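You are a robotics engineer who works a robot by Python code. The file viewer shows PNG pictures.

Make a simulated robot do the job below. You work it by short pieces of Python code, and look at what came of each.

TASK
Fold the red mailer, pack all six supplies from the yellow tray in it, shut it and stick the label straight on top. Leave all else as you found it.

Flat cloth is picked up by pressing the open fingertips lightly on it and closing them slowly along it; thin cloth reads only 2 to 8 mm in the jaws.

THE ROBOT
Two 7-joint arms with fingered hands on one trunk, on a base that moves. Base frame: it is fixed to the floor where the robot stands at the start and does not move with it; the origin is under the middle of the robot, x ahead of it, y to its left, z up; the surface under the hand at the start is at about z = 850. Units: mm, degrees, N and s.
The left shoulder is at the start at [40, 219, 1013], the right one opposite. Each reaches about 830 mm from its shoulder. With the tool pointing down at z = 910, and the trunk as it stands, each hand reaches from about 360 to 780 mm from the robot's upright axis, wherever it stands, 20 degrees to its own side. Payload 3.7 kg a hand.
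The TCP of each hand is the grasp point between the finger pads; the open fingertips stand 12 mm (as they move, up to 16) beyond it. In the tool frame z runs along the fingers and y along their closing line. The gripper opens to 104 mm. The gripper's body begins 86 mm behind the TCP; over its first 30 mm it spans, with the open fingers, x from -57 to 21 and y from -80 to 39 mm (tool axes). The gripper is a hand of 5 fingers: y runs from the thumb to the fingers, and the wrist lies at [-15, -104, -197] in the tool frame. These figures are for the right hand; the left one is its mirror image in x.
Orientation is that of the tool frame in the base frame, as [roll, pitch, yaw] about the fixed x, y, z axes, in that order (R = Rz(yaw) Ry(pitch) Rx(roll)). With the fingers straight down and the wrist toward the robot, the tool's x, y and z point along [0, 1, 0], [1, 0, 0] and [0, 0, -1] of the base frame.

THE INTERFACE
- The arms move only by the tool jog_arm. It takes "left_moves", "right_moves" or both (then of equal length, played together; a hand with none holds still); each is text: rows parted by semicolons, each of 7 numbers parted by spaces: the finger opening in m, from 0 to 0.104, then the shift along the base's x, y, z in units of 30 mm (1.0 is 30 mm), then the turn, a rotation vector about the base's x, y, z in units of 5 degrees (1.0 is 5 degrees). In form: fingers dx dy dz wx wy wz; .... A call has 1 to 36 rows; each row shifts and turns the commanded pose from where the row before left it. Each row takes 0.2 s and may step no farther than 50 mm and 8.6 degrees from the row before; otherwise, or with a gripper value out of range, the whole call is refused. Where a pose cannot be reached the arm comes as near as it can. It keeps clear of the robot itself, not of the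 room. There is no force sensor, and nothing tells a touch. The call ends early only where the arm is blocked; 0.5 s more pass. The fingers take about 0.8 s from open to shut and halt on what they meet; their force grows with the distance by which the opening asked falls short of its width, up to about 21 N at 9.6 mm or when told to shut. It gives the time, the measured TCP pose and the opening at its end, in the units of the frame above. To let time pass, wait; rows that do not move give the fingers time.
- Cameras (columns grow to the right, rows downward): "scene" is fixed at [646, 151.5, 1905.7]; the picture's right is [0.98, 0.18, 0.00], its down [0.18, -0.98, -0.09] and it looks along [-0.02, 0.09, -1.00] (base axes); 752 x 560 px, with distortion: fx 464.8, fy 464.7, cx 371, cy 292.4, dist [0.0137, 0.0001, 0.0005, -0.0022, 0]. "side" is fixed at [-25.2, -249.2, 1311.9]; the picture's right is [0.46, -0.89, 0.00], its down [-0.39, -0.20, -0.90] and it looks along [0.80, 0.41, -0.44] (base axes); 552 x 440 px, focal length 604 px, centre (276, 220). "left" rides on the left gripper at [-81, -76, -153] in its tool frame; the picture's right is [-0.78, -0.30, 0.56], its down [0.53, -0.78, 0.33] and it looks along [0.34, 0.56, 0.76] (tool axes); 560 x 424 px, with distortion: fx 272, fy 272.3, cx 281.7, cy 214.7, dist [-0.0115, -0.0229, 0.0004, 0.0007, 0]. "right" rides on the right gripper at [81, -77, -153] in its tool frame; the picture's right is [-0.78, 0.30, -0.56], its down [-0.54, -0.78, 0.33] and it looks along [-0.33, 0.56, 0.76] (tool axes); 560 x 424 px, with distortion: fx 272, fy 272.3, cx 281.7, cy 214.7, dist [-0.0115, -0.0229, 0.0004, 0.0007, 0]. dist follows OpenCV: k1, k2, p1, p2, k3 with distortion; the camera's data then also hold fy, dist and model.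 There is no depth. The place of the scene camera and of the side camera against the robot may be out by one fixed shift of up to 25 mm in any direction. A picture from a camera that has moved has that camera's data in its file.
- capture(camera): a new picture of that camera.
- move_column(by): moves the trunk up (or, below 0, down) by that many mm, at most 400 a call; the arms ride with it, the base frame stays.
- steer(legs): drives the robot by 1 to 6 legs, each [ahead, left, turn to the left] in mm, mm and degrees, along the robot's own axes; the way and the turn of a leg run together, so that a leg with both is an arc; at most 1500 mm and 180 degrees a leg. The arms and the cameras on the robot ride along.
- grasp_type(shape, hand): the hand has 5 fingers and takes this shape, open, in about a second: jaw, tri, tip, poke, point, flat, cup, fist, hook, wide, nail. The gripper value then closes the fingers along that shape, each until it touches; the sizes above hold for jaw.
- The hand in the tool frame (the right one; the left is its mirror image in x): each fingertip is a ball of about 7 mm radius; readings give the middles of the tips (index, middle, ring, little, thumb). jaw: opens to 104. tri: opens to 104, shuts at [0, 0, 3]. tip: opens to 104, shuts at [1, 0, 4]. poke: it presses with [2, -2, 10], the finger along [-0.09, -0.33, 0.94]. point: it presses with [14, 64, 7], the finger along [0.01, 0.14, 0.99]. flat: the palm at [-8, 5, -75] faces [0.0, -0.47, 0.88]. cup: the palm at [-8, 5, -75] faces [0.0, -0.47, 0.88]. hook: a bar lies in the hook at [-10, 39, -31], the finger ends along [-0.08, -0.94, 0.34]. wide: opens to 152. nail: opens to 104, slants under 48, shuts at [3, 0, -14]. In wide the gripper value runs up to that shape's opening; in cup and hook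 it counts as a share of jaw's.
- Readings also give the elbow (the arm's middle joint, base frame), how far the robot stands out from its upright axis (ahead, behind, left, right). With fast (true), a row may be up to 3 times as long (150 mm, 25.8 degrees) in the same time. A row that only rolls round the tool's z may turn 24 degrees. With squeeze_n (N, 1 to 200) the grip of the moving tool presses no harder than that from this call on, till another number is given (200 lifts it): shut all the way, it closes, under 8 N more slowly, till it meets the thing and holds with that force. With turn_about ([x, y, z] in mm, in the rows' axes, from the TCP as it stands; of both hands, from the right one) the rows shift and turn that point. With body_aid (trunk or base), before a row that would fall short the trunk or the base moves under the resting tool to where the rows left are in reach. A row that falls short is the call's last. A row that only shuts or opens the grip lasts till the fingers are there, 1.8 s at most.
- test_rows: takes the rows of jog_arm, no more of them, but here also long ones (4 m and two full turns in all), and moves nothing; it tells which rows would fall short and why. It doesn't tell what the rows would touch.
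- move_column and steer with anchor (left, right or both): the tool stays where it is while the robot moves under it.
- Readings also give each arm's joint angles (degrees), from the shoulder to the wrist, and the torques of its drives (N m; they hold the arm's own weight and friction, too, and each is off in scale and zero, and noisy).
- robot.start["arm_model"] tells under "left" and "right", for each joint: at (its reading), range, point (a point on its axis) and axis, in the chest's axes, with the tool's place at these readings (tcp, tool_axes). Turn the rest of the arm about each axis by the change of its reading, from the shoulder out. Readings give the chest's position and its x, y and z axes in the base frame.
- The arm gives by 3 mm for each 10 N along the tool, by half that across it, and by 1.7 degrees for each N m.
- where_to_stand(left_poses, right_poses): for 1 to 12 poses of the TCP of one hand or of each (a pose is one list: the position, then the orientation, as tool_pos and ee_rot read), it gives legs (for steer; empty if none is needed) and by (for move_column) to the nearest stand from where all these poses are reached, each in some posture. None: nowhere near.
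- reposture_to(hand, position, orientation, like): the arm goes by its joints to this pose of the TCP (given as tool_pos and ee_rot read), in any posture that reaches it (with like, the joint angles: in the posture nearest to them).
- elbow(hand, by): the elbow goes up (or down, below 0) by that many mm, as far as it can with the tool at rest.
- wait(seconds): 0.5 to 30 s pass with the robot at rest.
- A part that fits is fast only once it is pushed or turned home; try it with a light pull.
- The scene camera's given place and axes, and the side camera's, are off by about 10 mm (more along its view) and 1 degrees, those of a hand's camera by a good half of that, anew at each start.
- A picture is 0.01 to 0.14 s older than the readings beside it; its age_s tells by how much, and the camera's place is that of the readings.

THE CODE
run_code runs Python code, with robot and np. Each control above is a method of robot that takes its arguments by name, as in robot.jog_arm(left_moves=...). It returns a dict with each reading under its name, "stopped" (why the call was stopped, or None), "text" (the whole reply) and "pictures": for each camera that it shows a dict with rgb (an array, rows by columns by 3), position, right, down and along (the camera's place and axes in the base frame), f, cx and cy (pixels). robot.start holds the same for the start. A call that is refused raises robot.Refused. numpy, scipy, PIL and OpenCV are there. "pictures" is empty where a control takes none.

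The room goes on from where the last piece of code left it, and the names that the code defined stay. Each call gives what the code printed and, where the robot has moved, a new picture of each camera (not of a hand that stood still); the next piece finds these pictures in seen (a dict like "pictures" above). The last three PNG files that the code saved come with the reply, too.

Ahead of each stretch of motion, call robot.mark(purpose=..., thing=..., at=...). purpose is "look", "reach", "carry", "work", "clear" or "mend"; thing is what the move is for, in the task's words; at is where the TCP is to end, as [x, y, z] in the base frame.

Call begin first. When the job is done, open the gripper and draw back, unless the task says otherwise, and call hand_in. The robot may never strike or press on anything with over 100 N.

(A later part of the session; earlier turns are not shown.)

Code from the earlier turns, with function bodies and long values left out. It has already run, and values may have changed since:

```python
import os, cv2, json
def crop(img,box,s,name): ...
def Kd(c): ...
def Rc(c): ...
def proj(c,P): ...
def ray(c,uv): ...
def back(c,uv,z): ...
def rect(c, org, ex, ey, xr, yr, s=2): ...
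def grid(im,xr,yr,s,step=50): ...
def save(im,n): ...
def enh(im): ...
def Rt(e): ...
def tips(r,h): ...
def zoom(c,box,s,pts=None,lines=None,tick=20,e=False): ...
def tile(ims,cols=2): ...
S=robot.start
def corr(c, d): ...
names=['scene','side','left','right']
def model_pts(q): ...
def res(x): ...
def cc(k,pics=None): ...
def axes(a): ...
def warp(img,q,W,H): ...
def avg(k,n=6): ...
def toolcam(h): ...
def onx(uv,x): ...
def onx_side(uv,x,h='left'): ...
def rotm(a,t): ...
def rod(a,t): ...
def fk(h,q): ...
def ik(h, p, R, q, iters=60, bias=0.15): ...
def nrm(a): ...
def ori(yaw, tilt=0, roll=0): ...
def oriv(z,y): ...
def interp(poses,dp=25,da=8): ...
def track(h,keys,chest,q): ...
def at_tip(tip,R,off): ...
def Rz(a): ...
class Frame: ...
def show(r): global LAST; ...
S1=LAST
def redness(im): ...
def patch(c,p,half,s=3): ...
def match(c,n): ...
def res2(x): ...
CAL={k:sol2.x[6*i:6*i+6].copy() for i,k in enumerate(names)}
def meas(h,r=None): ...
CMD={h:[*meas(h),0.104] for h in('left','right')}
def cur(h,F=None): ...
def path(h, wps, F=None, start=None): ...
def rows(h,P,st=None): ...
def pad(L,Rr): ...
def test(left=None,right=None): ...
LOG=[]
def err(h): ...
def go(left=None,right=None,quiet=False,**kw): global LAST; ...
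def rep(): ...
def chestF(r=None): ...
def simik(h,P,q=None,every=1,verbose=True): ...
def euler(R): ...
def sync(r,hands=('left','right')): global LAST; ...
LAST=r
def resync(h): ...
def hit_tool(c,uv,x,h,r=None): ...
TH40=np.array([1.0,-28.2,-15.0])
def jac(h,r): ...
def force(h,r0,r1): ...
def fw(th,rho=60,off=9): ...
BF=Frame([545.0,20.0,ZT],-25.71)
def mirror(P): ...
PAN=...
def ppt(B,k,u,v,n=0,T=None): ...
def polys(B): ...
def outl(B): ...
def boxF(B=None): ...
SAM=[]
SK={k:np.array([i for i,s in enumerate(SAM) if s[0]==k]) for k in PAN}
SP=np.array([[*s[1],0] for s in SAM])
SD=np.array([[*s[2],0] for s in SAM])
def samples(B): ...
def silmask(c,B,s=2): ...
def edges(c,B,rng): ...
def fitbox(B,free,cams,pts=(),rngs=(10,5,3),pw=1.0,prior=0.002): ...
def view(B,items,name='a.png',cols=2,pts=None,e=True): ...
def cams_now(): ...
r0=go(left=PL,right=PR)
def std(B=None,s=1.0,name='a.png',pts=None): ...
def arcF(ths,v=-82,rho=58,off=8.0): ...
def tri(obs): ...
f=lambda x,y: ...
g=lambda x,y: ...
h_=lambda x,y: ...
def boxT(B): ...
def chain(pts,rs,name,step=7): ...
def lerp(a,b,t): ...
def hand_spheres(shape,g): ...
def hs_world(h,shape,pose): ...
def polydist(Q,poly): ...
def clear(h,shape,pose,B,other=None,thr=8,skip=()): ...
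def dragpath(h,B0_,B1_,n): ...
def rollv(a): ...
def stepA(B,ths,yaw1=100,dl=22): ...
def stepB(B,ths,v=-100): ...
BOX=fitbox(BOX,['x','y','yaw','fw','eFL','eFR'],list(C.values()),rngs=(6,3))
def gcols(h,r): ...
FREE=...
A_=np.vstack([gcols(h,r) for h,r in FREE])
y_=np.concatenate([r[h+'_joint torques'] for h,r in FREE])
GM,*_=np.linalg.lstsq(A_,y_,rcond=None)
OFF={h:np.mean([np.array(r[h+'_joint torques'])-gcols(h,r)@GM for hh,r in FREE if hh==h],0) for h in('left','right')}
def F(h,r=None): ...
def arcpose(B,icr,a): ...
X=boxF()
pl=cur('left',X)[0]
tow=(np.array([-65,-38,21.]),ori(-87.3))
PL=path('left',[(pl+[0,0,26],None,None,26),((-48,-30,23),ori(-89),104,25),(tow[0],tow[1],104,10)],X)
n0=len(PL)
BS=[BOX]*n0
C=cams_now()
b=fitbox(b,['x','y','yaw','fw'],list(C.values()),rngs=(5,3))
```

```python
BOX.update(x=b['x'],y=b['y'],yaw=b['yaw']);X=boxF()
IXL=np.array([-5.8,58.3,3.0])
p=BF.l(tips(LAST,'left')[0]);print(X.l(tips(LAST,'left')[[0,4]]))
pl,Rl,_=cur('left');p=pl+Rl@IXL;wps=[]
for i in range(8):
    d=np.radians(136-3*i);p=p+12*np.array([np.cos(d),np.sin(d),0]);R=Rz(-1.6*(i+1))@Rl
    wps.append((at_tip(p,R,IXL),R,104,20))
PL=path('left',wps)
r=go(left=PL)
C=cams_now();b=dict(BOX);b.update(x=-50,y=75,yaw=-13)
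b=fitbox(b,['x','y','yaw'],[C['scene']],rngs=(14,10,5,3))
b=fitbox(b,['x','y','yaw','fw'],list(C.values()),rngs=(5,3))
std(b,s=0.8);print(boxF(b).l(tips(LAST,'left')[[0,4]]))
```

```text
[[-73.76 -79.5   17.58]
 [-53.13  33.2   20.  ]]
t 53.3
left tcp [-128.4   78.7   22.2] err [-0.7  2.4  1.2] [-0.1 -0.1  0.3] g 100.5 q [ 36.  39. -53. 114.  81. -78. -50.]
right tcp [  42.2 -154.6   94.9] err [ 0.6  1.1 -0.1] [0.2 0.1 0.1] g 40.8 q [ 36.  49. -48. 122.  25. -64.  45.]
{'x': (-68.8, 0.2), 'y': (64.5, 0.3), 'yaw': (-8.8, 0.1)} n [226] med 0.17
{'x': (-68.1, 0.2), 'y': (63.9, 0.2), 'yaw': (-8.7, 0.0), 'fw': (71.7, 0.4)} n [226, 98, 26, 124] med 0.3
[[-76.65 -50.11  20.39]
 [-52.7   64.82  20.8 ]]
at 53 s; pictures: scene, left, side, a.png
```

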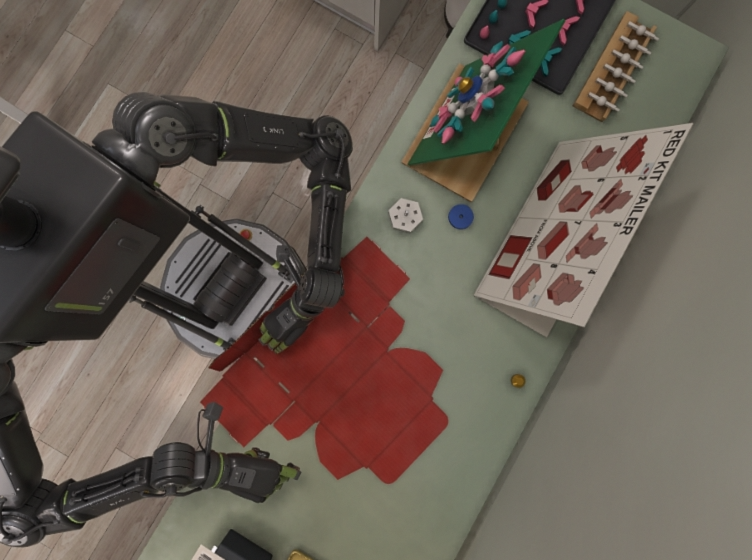

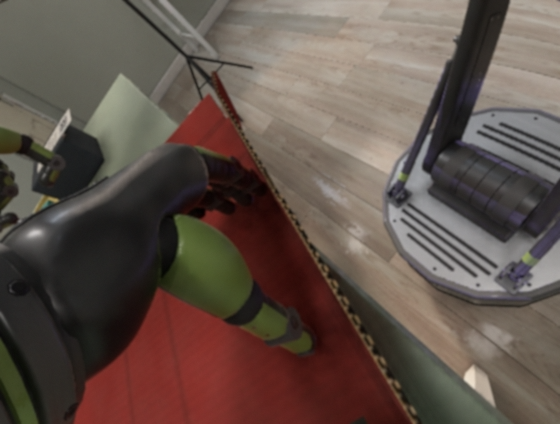

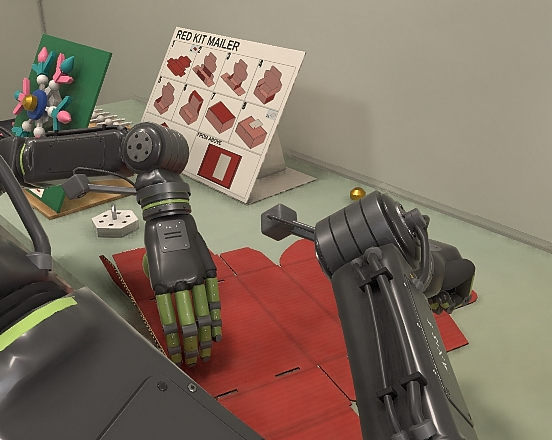

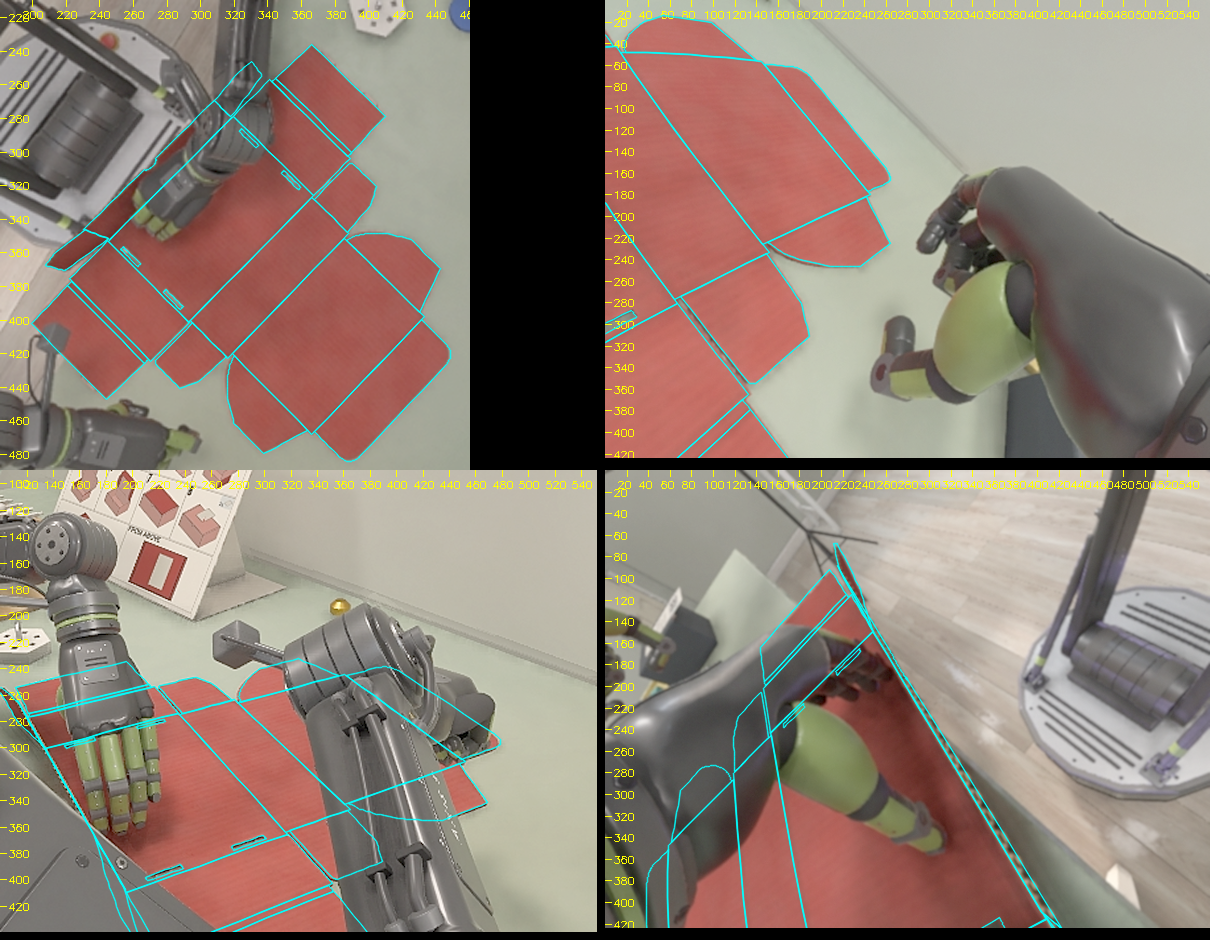

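```python
BOX.update(x=b['x'],y=b['y'],yaw=b['yaw'],fw=75);X=boxF()
C=cams_now()
im=[grid(rect(C[k],X.w([0,0,3]),X.R[:,0],X.R[:,1],(120,300),(-200,-90),5),(120,300),(-200,-90),5,10) for k in('right','scene')]
for i in im:
    for k in('dR','eBR'): cv2.polylines(i,[np.int32([((a-120)*5,(-90-b_)*5) for a,b_ in PAN[k][1]])],True,(0,255,255),1)
save(np.vstack(im),'a.png')
dn=nrm([np.cos(np.radians(47)),np.sin(np.radians(47)),0]);E=np.array([176.5,-144.7,0])
RS=ori(47,6)
PL=path('left',[((-44,42,22),ori(-90),104,12),((-44,42,13),None,None,5),((-44,42,0),None,None,4.5)],X)
PR=path('right',[(at_tip(E-16*dn+[0,0,40],RS,TH40),RS,40,25),(at_tip(E-15*dn+[0,0,14],RS,TH40),RS,40,9)],X)
print(clear('right','nail',PR[-1],BOX,('left','jaw',PL[-1])));t=test(left=PL,right=PR)
assert 'every row is in reach' in t
robot.mark(purpose='reach',thing='red mailer, lid flap edge',at=PR[-1][0].round().tolist())
r=go(left=PL,right=PR);rb=r
print(F('left'),F('right'),X.l(tips(LAST,'right')[[0,4]]),X.l(tips(LAST,'left')))
```

```text
{'table': (7, 'thtip')}
9 rows: every row is in reach
left fingertips at the last pose, as now bent (base frame): [[462.0, 123.0, 849.0], [475.0, 112.0, 847.0], [488.0, 102.0, 851.0], [502.0, 96.0, 870.0], [533.0, 217.0, 849.0]]
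right fingertips at the last pose, as now bent (base frame): [[614.0, -103.0, 869.0], [582.0, -120.0, 898.0], [582.0, -136.0, 906.0], [583.0, -148.0, 913.0], [560.0, -115.0, 864.0]]
t 56.3
left tcp [-105.3  112.8   12.9] err [-0.1  0.7 12.9] [-2.3 -0.6 -0.1] g 102.2 q [ 32.  45. -49. 112.  83. -72. -52.]
right tcp [ 95.  -95.8   2.3] err [-1.6  1.7  0.3] [-0.2  0.1 -0. ] g 40.8 q [ 46.  35. -60.  91.  48. -49.  10.]
[  2.6  -5.  -25.2] [-0.3  0.6 -3.4] [[ 201.18 -114.76   19.14]
 [ 165.13 -154.01   14.33]] [[-50.15 -15.52  11.74]
 [-33.83 -14.51  10.36]
 [-16.12 -17.35  15.85]
 [ -1.01 -12.43  35.41]
 [-44.   102.75   9.19]]
at 56 s; pictures: scene, right, left, side, a.png
```

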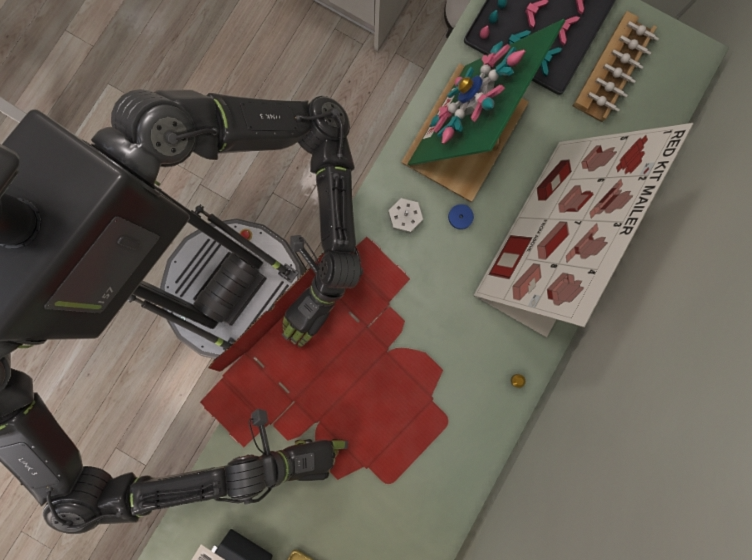

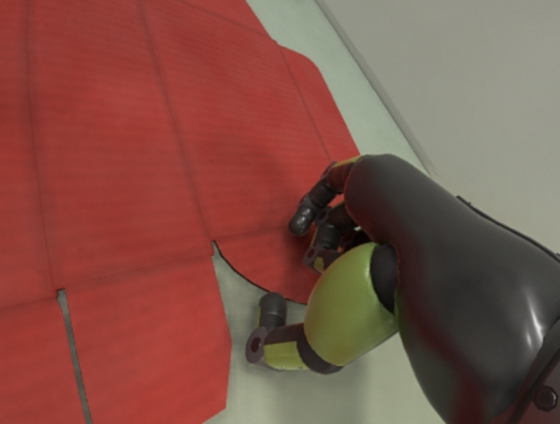

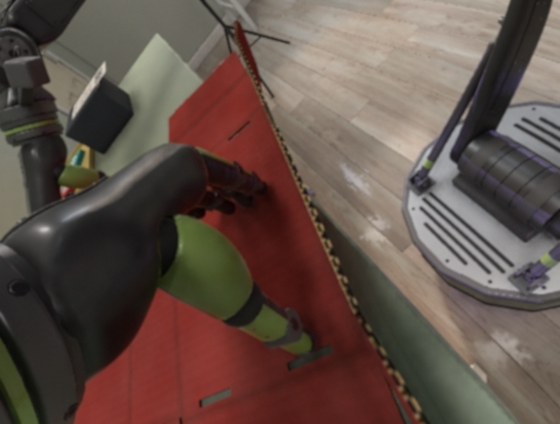

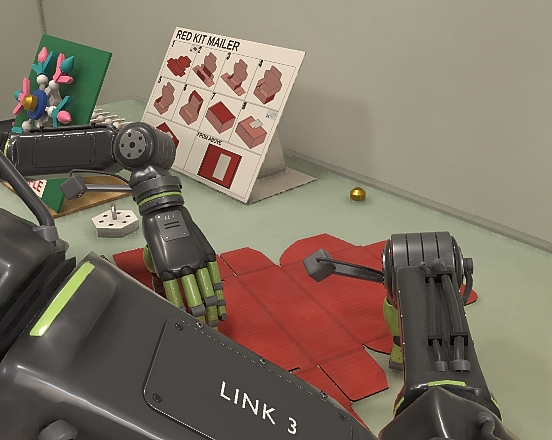

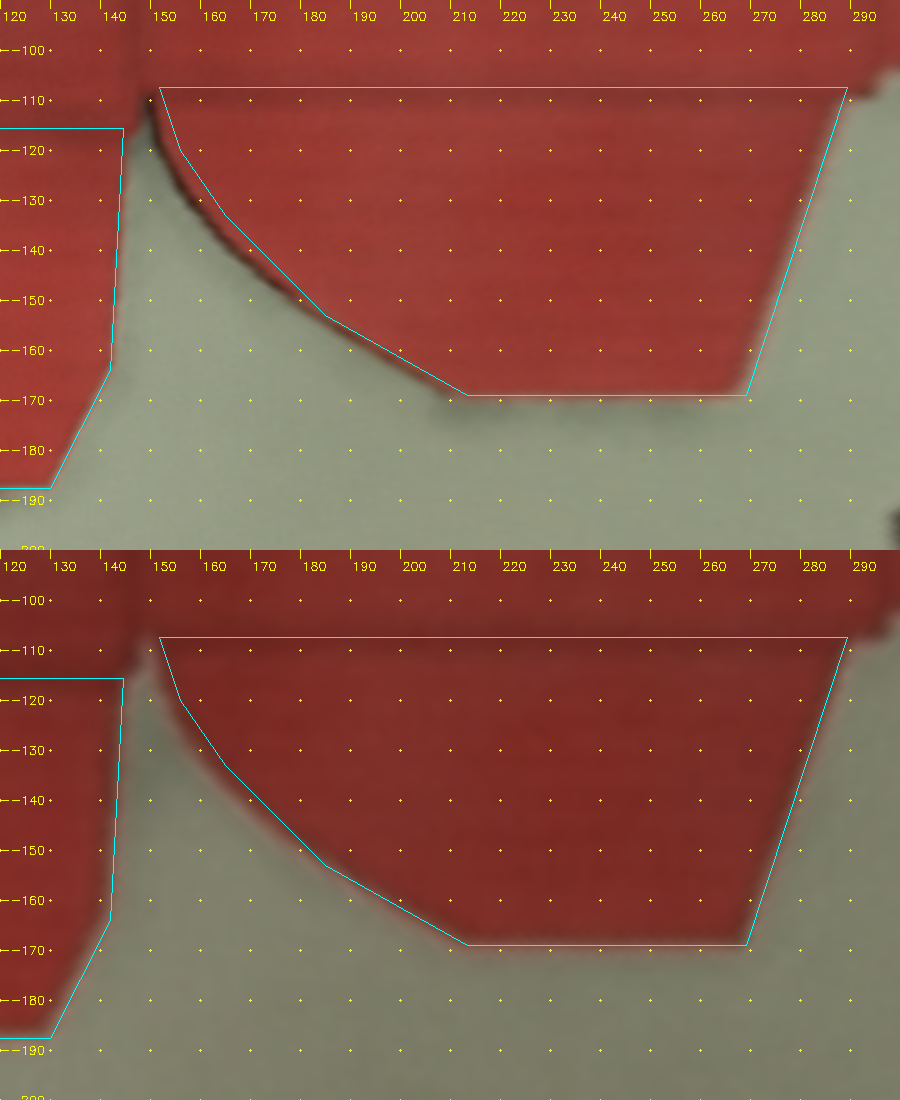

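```python
dust=[(151,107.4),(153.5,118),(158.5,128),(166,137),(175,145),(186,153.5),(199,161.5),(213.5,169.2),(269.2,169.2),(289.5,107.4)]
E=np.array([176,-145.6,0])
PR=path('right',[(at_tip(E-12*dn+[0,0,6.0],RS,TH40),RS,40,4)],X)
r=go(right=PR)
print(F('right')-F('right',rb),X.l(tips(LAST,'right')[[0,4]]),LAST['right_fingertips'][4])
C=cams_now();view(BOX,[(C['right'],(200,220,360,400),5)],cols=1,pts=tips(LAST,'right'))
```

```text
t 57.4
left tcp [-106.6  113.7   11.6] err [-1.3  1.6 11.6] [-2.  -0.4 -0.1] g 101.9 q [ 32.  45. -49. 112.  83. -72. -52.]
right tcp [ 98.9 -96.7  -4.8] err [ 0.6 -0.2  1.2] [-0.2  0.1 -0. ] g 41.2 q [ 46.  34. -60.  89.  48. -48.  10.]
[ 0.3  0.9 -1.6] [[ 205.23 -115.01   12.04]
 [ 167.69 -153.38    6.99]] [2.3, -28.0, -14.7]
at 57 s; pictures: scene, right, side, a.png
```

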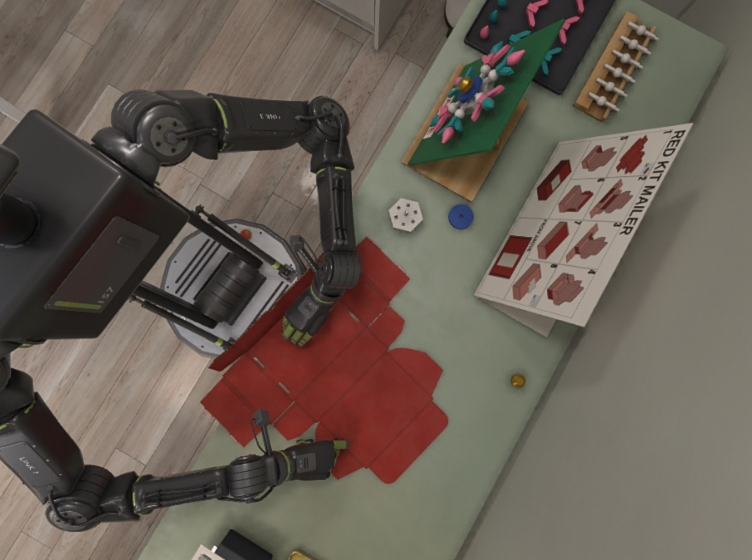

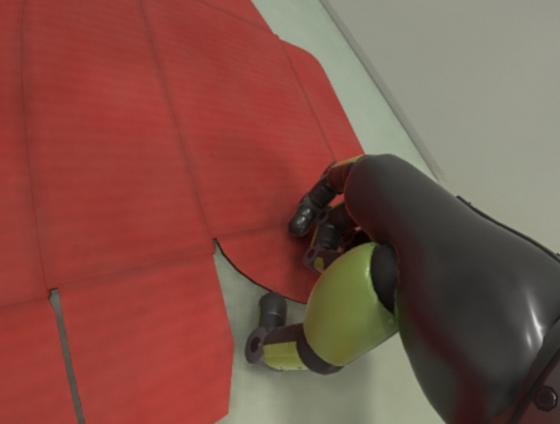

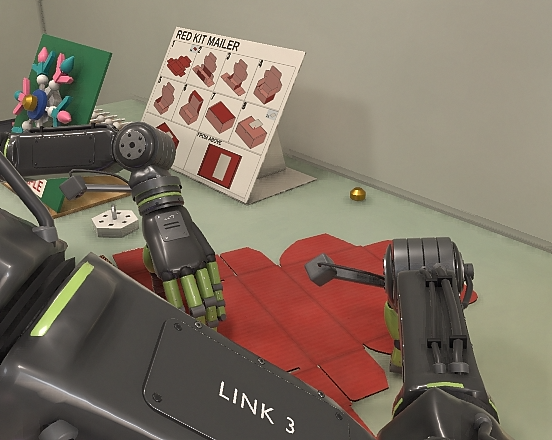

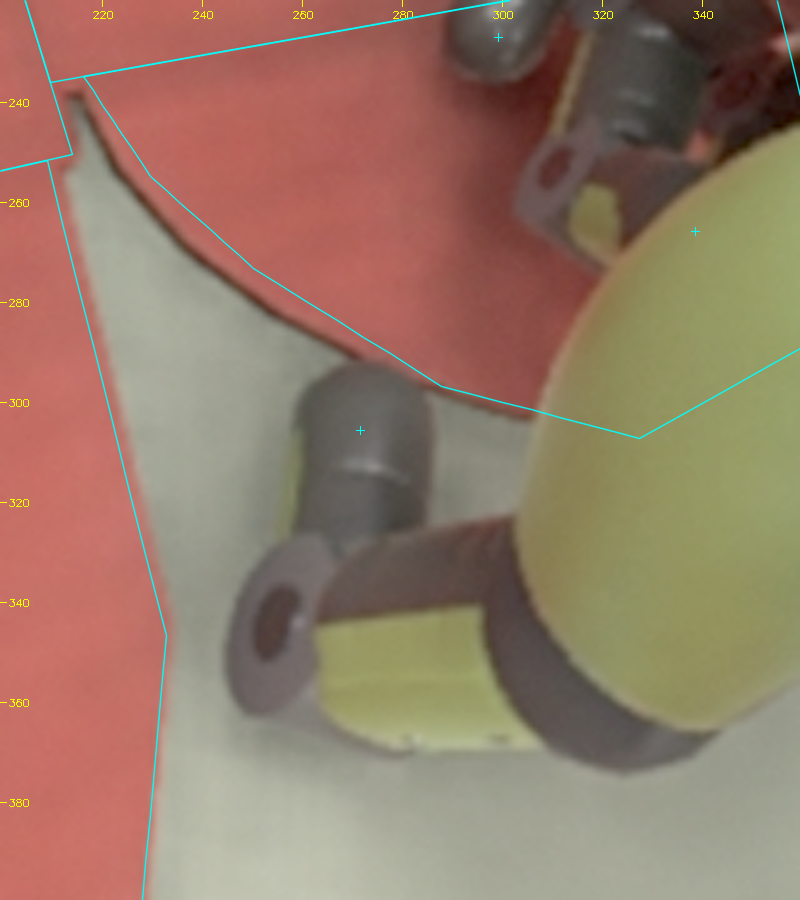

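```python
def scoop(E,dn,yaw,seq,TH=TH40): return [(at_tip(E+s*dn+[0,0,w],ori(yaw,t),TH),ori(yaw,t),40,30) for s,w,t in seq]
PR=path('right',scoop(E,dn,47,[(-7,5,6),(-3.5,5,6),(-2,5,10),(-1,5.5,16),(0,6.5,22),(2,9,27),(4,13,30)]),X)
robot.mark(purpose='work',thing='red mailer, lift the lid flap edge',at=PR[-1][0].round().tolist())
r=go(right=PR)
print(F('right')-F('right',rb),X.l(tips(LAST,'right')[[0,4]]),LAST['right_fingertips'][4])
C=cams_now();view(BOX,[(C['right'],(160,200,360,400),4.5),(C['side'],(300,250,500,440),4.5)],pts=tips(LAST,'right'))
```

```text
t 59.3
left tcp [-103.9  113.2   11.8] err [ 1.4  1.1 11.8] [-1.8 -0.6  0.6] g 93.6 q [ 33.  45. -49. 112.  82. -72. -52.]
right tcp [110.2 -85.9  15.7] err [-2.5 -0.8  1.6] [-0.6  0.3 -0.2] g 41.4 q [ 33.  38. -53.  93.  39. -22.  10.]
[ 6.   5.4 -1.8] [[ 208.71 -109.08   40.87]
 [ 175.3  -143.84   14.39]] [1.7, -29.1, -14.9]
at 60 s; pictures: scene, right, left, side, a.png
```

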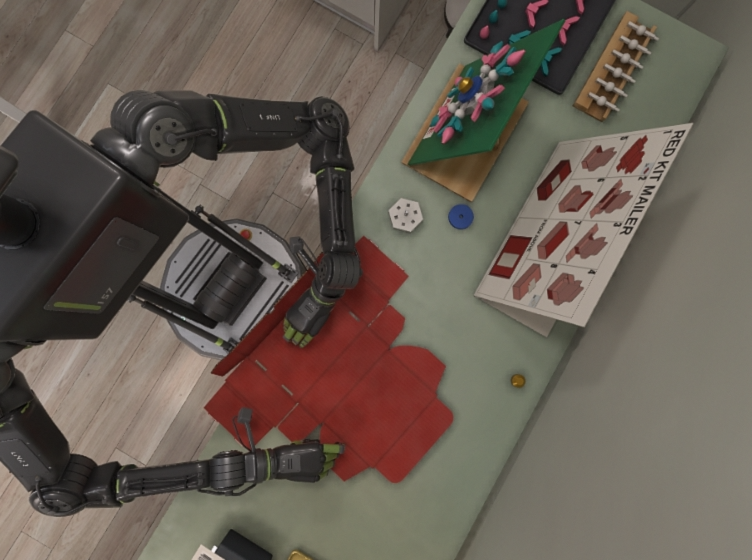

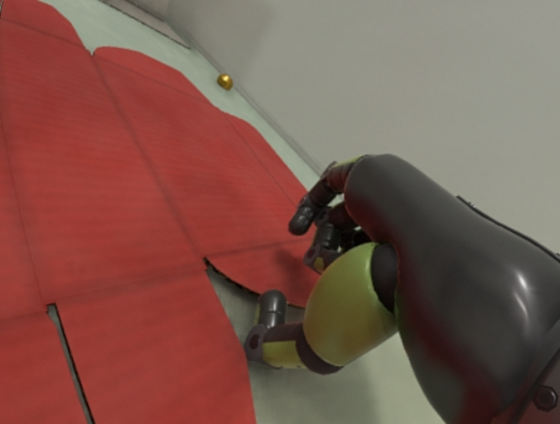

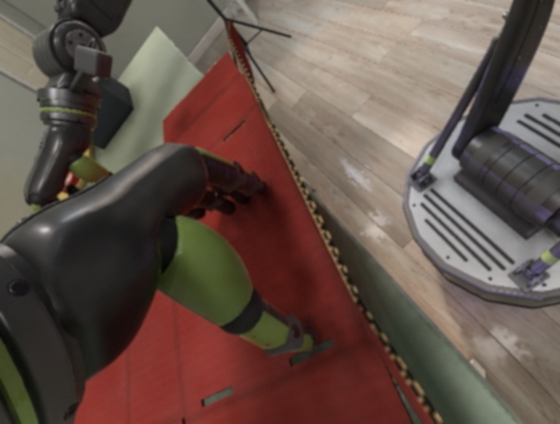

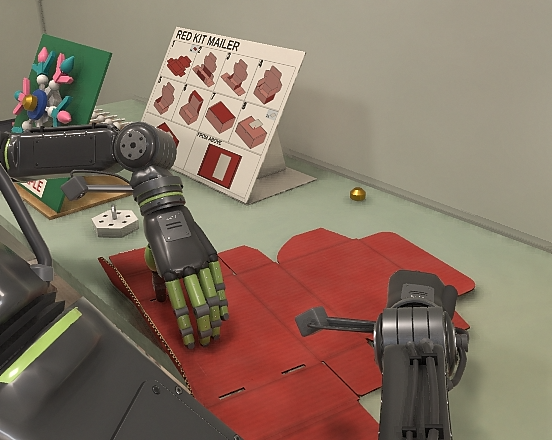

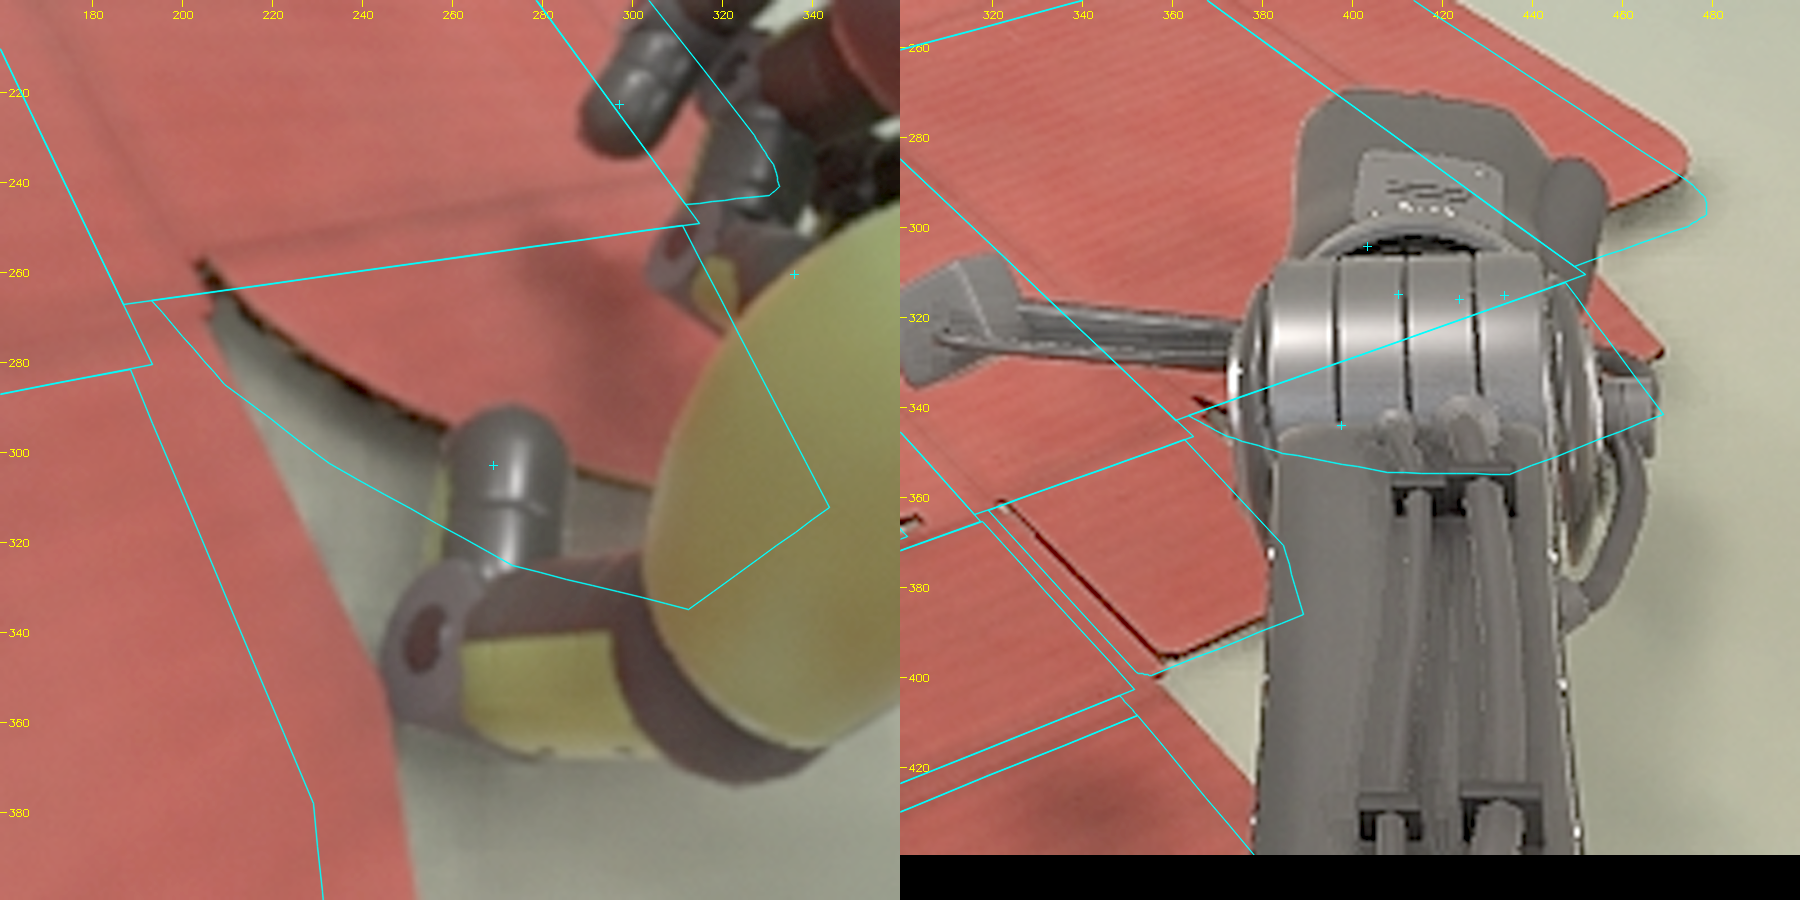

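```python
def resample():
    global SAM,SK,SP,SD
    SAM=[]
    for k,(par,poly,_,_) in PAN.items():
        P=np.array(poly,float)
        for a,b in zip(P,np.roll(P,-1,0)):
            n=int(np.linalg.norm(b-a)//7)
            for i in range(n): SAM.append((k,a+(b-a)*(i+.5)/n,(b-a)/np.linalg.norm(b-a)))
    SK={k:np.array([i for i,s in enumerate(SAM) if s[0]==k]) for k in PAN}
    SP=np.array([[*s[1],0] for s in SAM]);SD=np.array([[*s[2],0] for s in SAM])
PAN['dL']=('lid',dust,(0,107.4),(1,0));PAN['dR']=('lid',mirror(dust),(0,-107.4),(-1,0));resample()
C={k:corr(avg(k,4),CAL[k]) for k in names}
b=dict(BOX);b.update(yaw=-7,x=-65,bw=4)
b=fitbox(b,['x','y','yaw'],[C['scene']],rngs=(8,4,3))
b=fitbox(b,['x','y','yaw','bw','lid','dR','tuck'],list(C.values()),rngs=(8,4,3),prior=0.3)
X2=boxF(b);th_=tips(LAST,'right')[4]
R_,t_=boxT(b)['dR'];print('ball in flap frame',(th_-t_)@R_,'edge',X2.l(ppt(b,'dR',175,-145)),'ball',X2.l(th_))
view(b,[(C['right'],(160,200,360,400),4.5),(C['side'],(250,220,500,440),3.6)],pts=tips(LAST,'right'))
```

```text
{'x': (-66.1, 0.3), 'y': (63.6, 0.3), 'yaw': (-6.4, 0.1)} n [209] med 0.59
{'x': (-64.5, 0.2), 'y': (63.0, 0.3), 'yaw': (-6.5, 0.1), 'bw': (1.9, 0.3), 'lid': (-2.4, 0.5), 'dR': (-0.5, 1.7), 'tuck': (-0.9, 0.6)} n [206, 117, 40, 77] med 0.34
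ball in flap frame [ 165.98 -149.82   11.11] edge [ 174.96 -145.      3.24] ball [ 166.04 -149.93   14.39]
at 62 s; pictures: a.png
```

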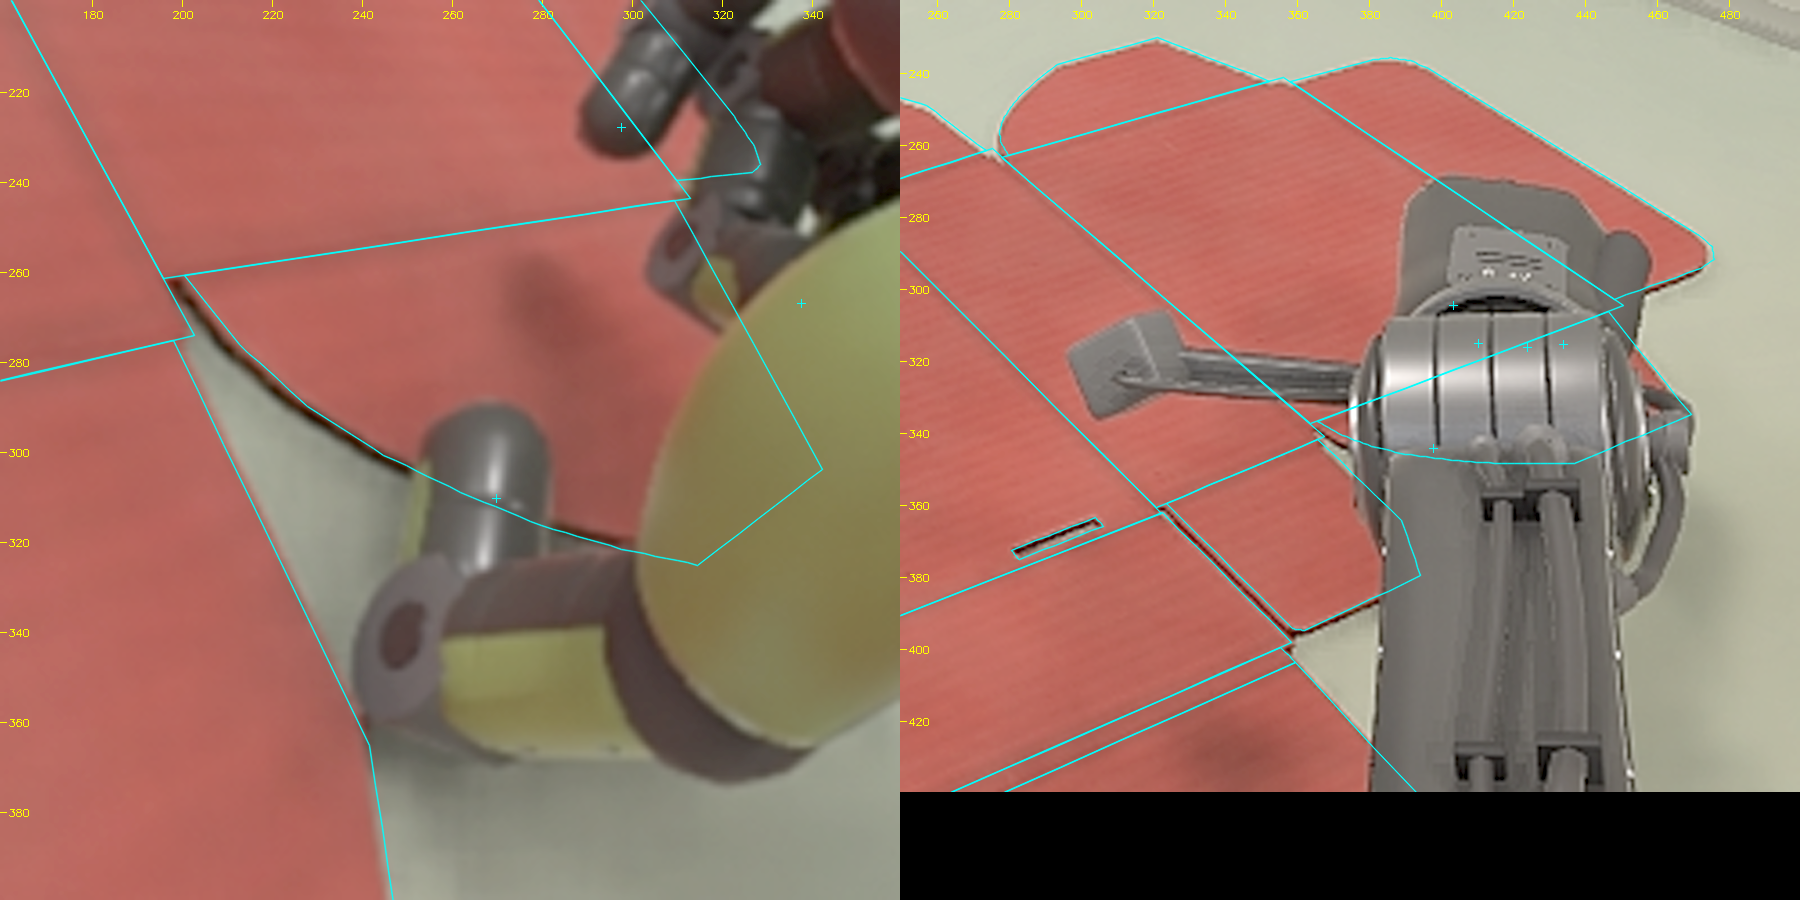

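```python
BOX.update(x=b['x'],y=b['y'],yaw=b['yaw']);X=boxF()
RS=ori(47,12)
PR=path('right',[(at_tip(E-19*dn+[0,0,19],ori(47,22),TH40),ori(47,22),47,10),(at_tip(E-16*dn+[0,0,18],RS,TH40+[0,-7,4]),RS,55,10)],X)
robot.mark(purpose='mend',thing='red mailer, lid flap edge',at=PR[-1][0].round().tolist())
r=go(right=PR);rb=r
print(LAST['right_fingertips'],X.l(tips(LAST,'right')[[0,4]]),F('left'))
C=cams_now();c=C['right']
b=fitbox(BOX,['x','y','yaw'],list(C.values()),rngs=(5,3))
view(b,[(C['right'],(200,220,360,400),5)],cols=1,pts=tips(LAST,'right'))
```

```text
t 64.5
left tcp [-102.   108.8   11.9] err [ 3.3 -3.3 11.9] [-1.6 -0.9  0.4] g 92.2 q [ 33.  44. -49. 112.  82. -72. -51.]
right tcp [110.  -88.6  14.1] err [-0.2  0.2 -0.5] [0.1 0.1 0. ] g 54.4 q [ 47.  36. -61.  90.  51. -42.   8.]
[[-0.1, 35.1, -8.9], [-9.4, -4.0, -47.4], [-24.8, -6.7, -54.9], [-35.8, -7.1, -61.6], [0.2, -35.8, -10.4]] [[ 212.9  -107.23   30.1 ]
 [ 165.17 -157.98   16.83]] [ -4.5   2.9 -21.5]
{'x': (-64.6, 0.2), 'y': (63.3, 0.2), 'yaw': (-6.5, 0.1)} n [215, 91, 35, 60] med 0.21
at 65 s; pictures: scene, right, left, side, a.png
```

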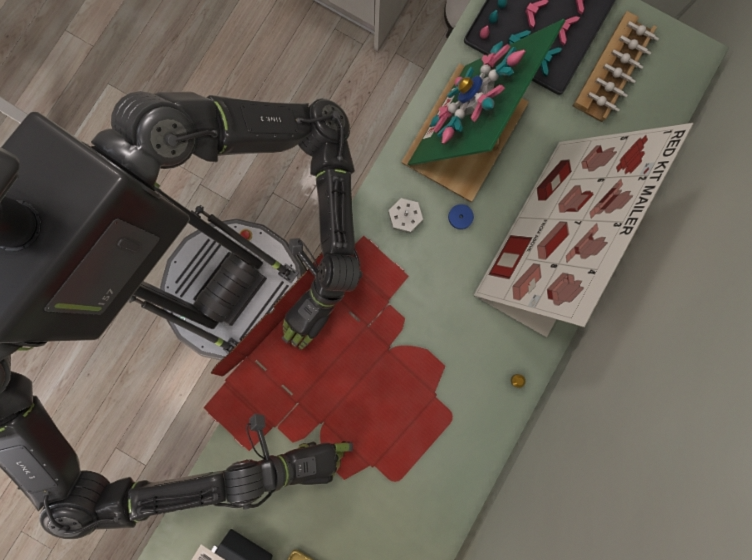

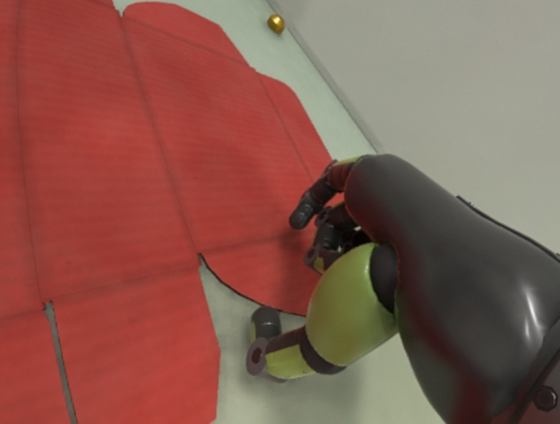

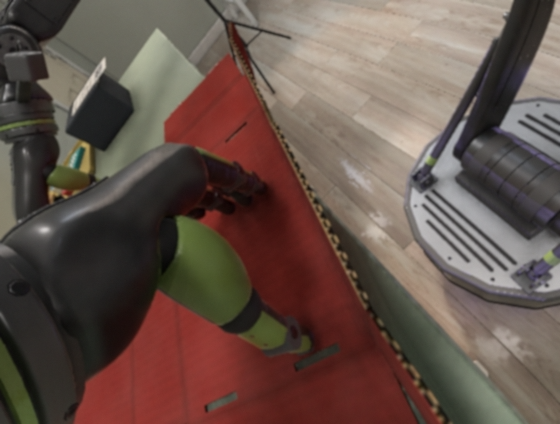

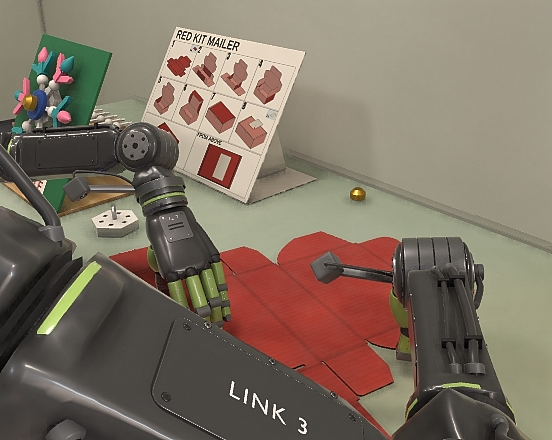

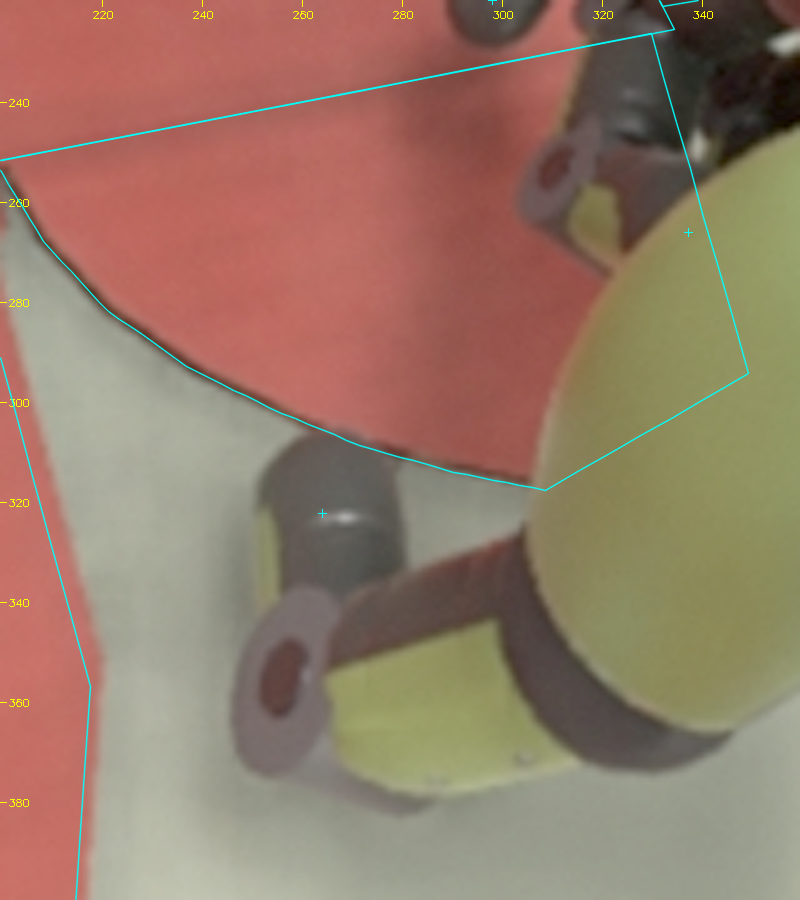

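```python
print(onx((256,355),9.5))
TH55=np.array([0.3,-35.8,-10.4])
def scoop(E,dn,yaw,seq,TH=TH55,g=55): return [(at_tip(E+s*dn+[0,0,w],ori(yaw,t),TH),ori(yaw,t),g,30) for s,w,t in seq]
PR=path('right',scoop(E,dn,47,[(-14,12,7),(-13,8,7),(-12,4,7)]),X)
r=go(right=PR);rc=r
print(F('right')-F('right',rb),X.l(tips(LAST,'right')[[0,4]]),LAST['right_fingertips'][4])
```

```text
[  9.5  -55.   -29.99]
t 67.6
left tcp [-102.4  109.4   12.5] err [ 2.9 -2.7 12.5] [-1.4 -0.9  0.4] g 93.3 q [ 33.  44. -49. 112.  82. -72. -51.]
right tcp [112.2 -85.2   1.9] err [-0.7  0.5  3.9] [-0.2  0.1  0.1] g 54.4 q [ 49.  33. -63.  86.  52. -46.   6.]
[ 4.1  2.4 -7.1] [[ 215.42 -102.52   14.89]
 [ 167.49 -153.13    8.19]] [0.6, -34.9, -10.5]
at 68 s; pictures: scene, right, side
```

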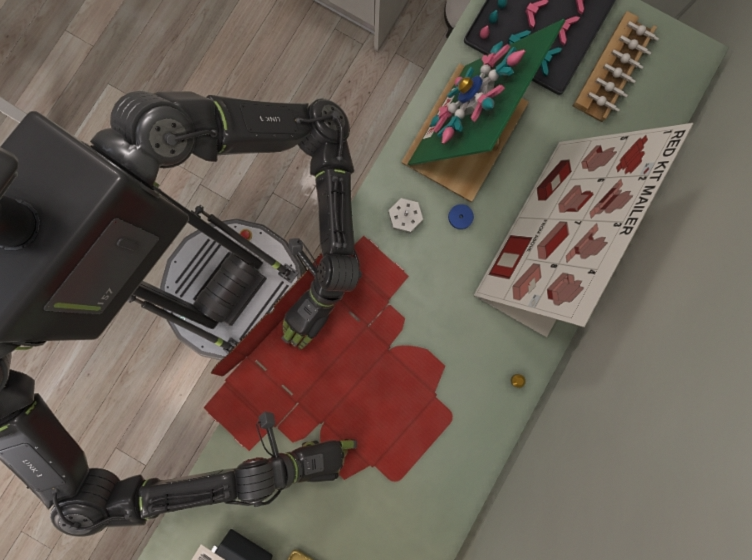

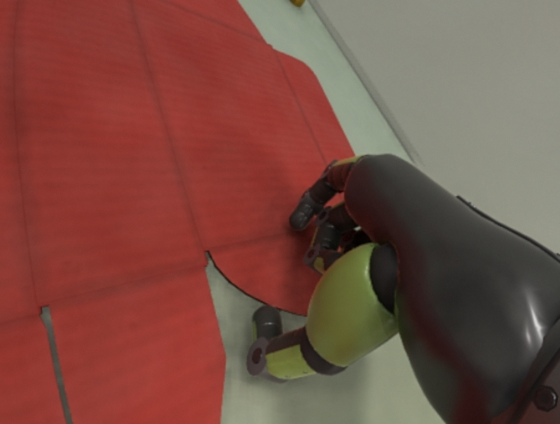

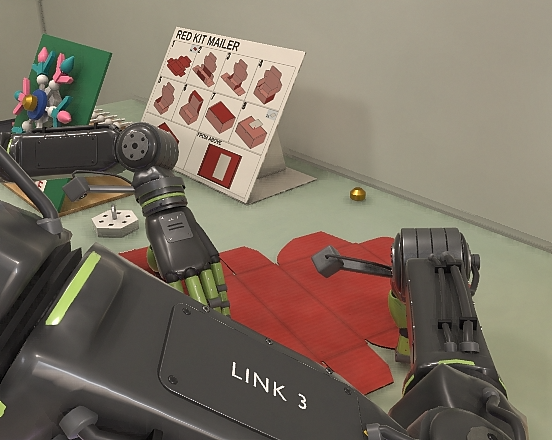

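```python
PR=path('right',scoop(E,dn,47,[(-8,4,7),(-4,4,7),(-1,4,7),(2,4,7)]),X)
robot.mark(purpose='mend',thing='red mailer, nail under the lid flap',at=PR[-1][0].round().tolist())
r=go(right=PR)
C=cams_now()
print(F('right')-F('right',rb),F('left'),X.l(tips(LAST,'right')[[0,4]]),LAST['right_fingertips'][4])
view(BOX,[(C['right'],(180,220,340,400),5),(C['side'],(330,260,490,440),5)],cols=2,pts=tips(LAST,'right'))
```

```text
t 69.0
left tcp [-101.5  110.    12.3] err [ 3.8 -2.1 12.3] [-1.9 -0.9  0.4] g 94.1 q [ 33.  44. -49. 112.  82. -72. -52.]
right tcp [121.3 -77.8   4.4] err [-2.2 -1.2  6.4] [-0.7  0.3 -0.2] g 55.1 q [ 51.  30. -63.  83.  53. -47.   6.]
[  9.7   6.9 -11.2] [ -5.1   1.2 -21.4] [[ 223.88  -94.12   17.1 ]
 [ 174.46 -147.28    9.29]] [-0.4, -37.9, -9.1]
at 69 s; pictures: scene, right, side, a.png
```

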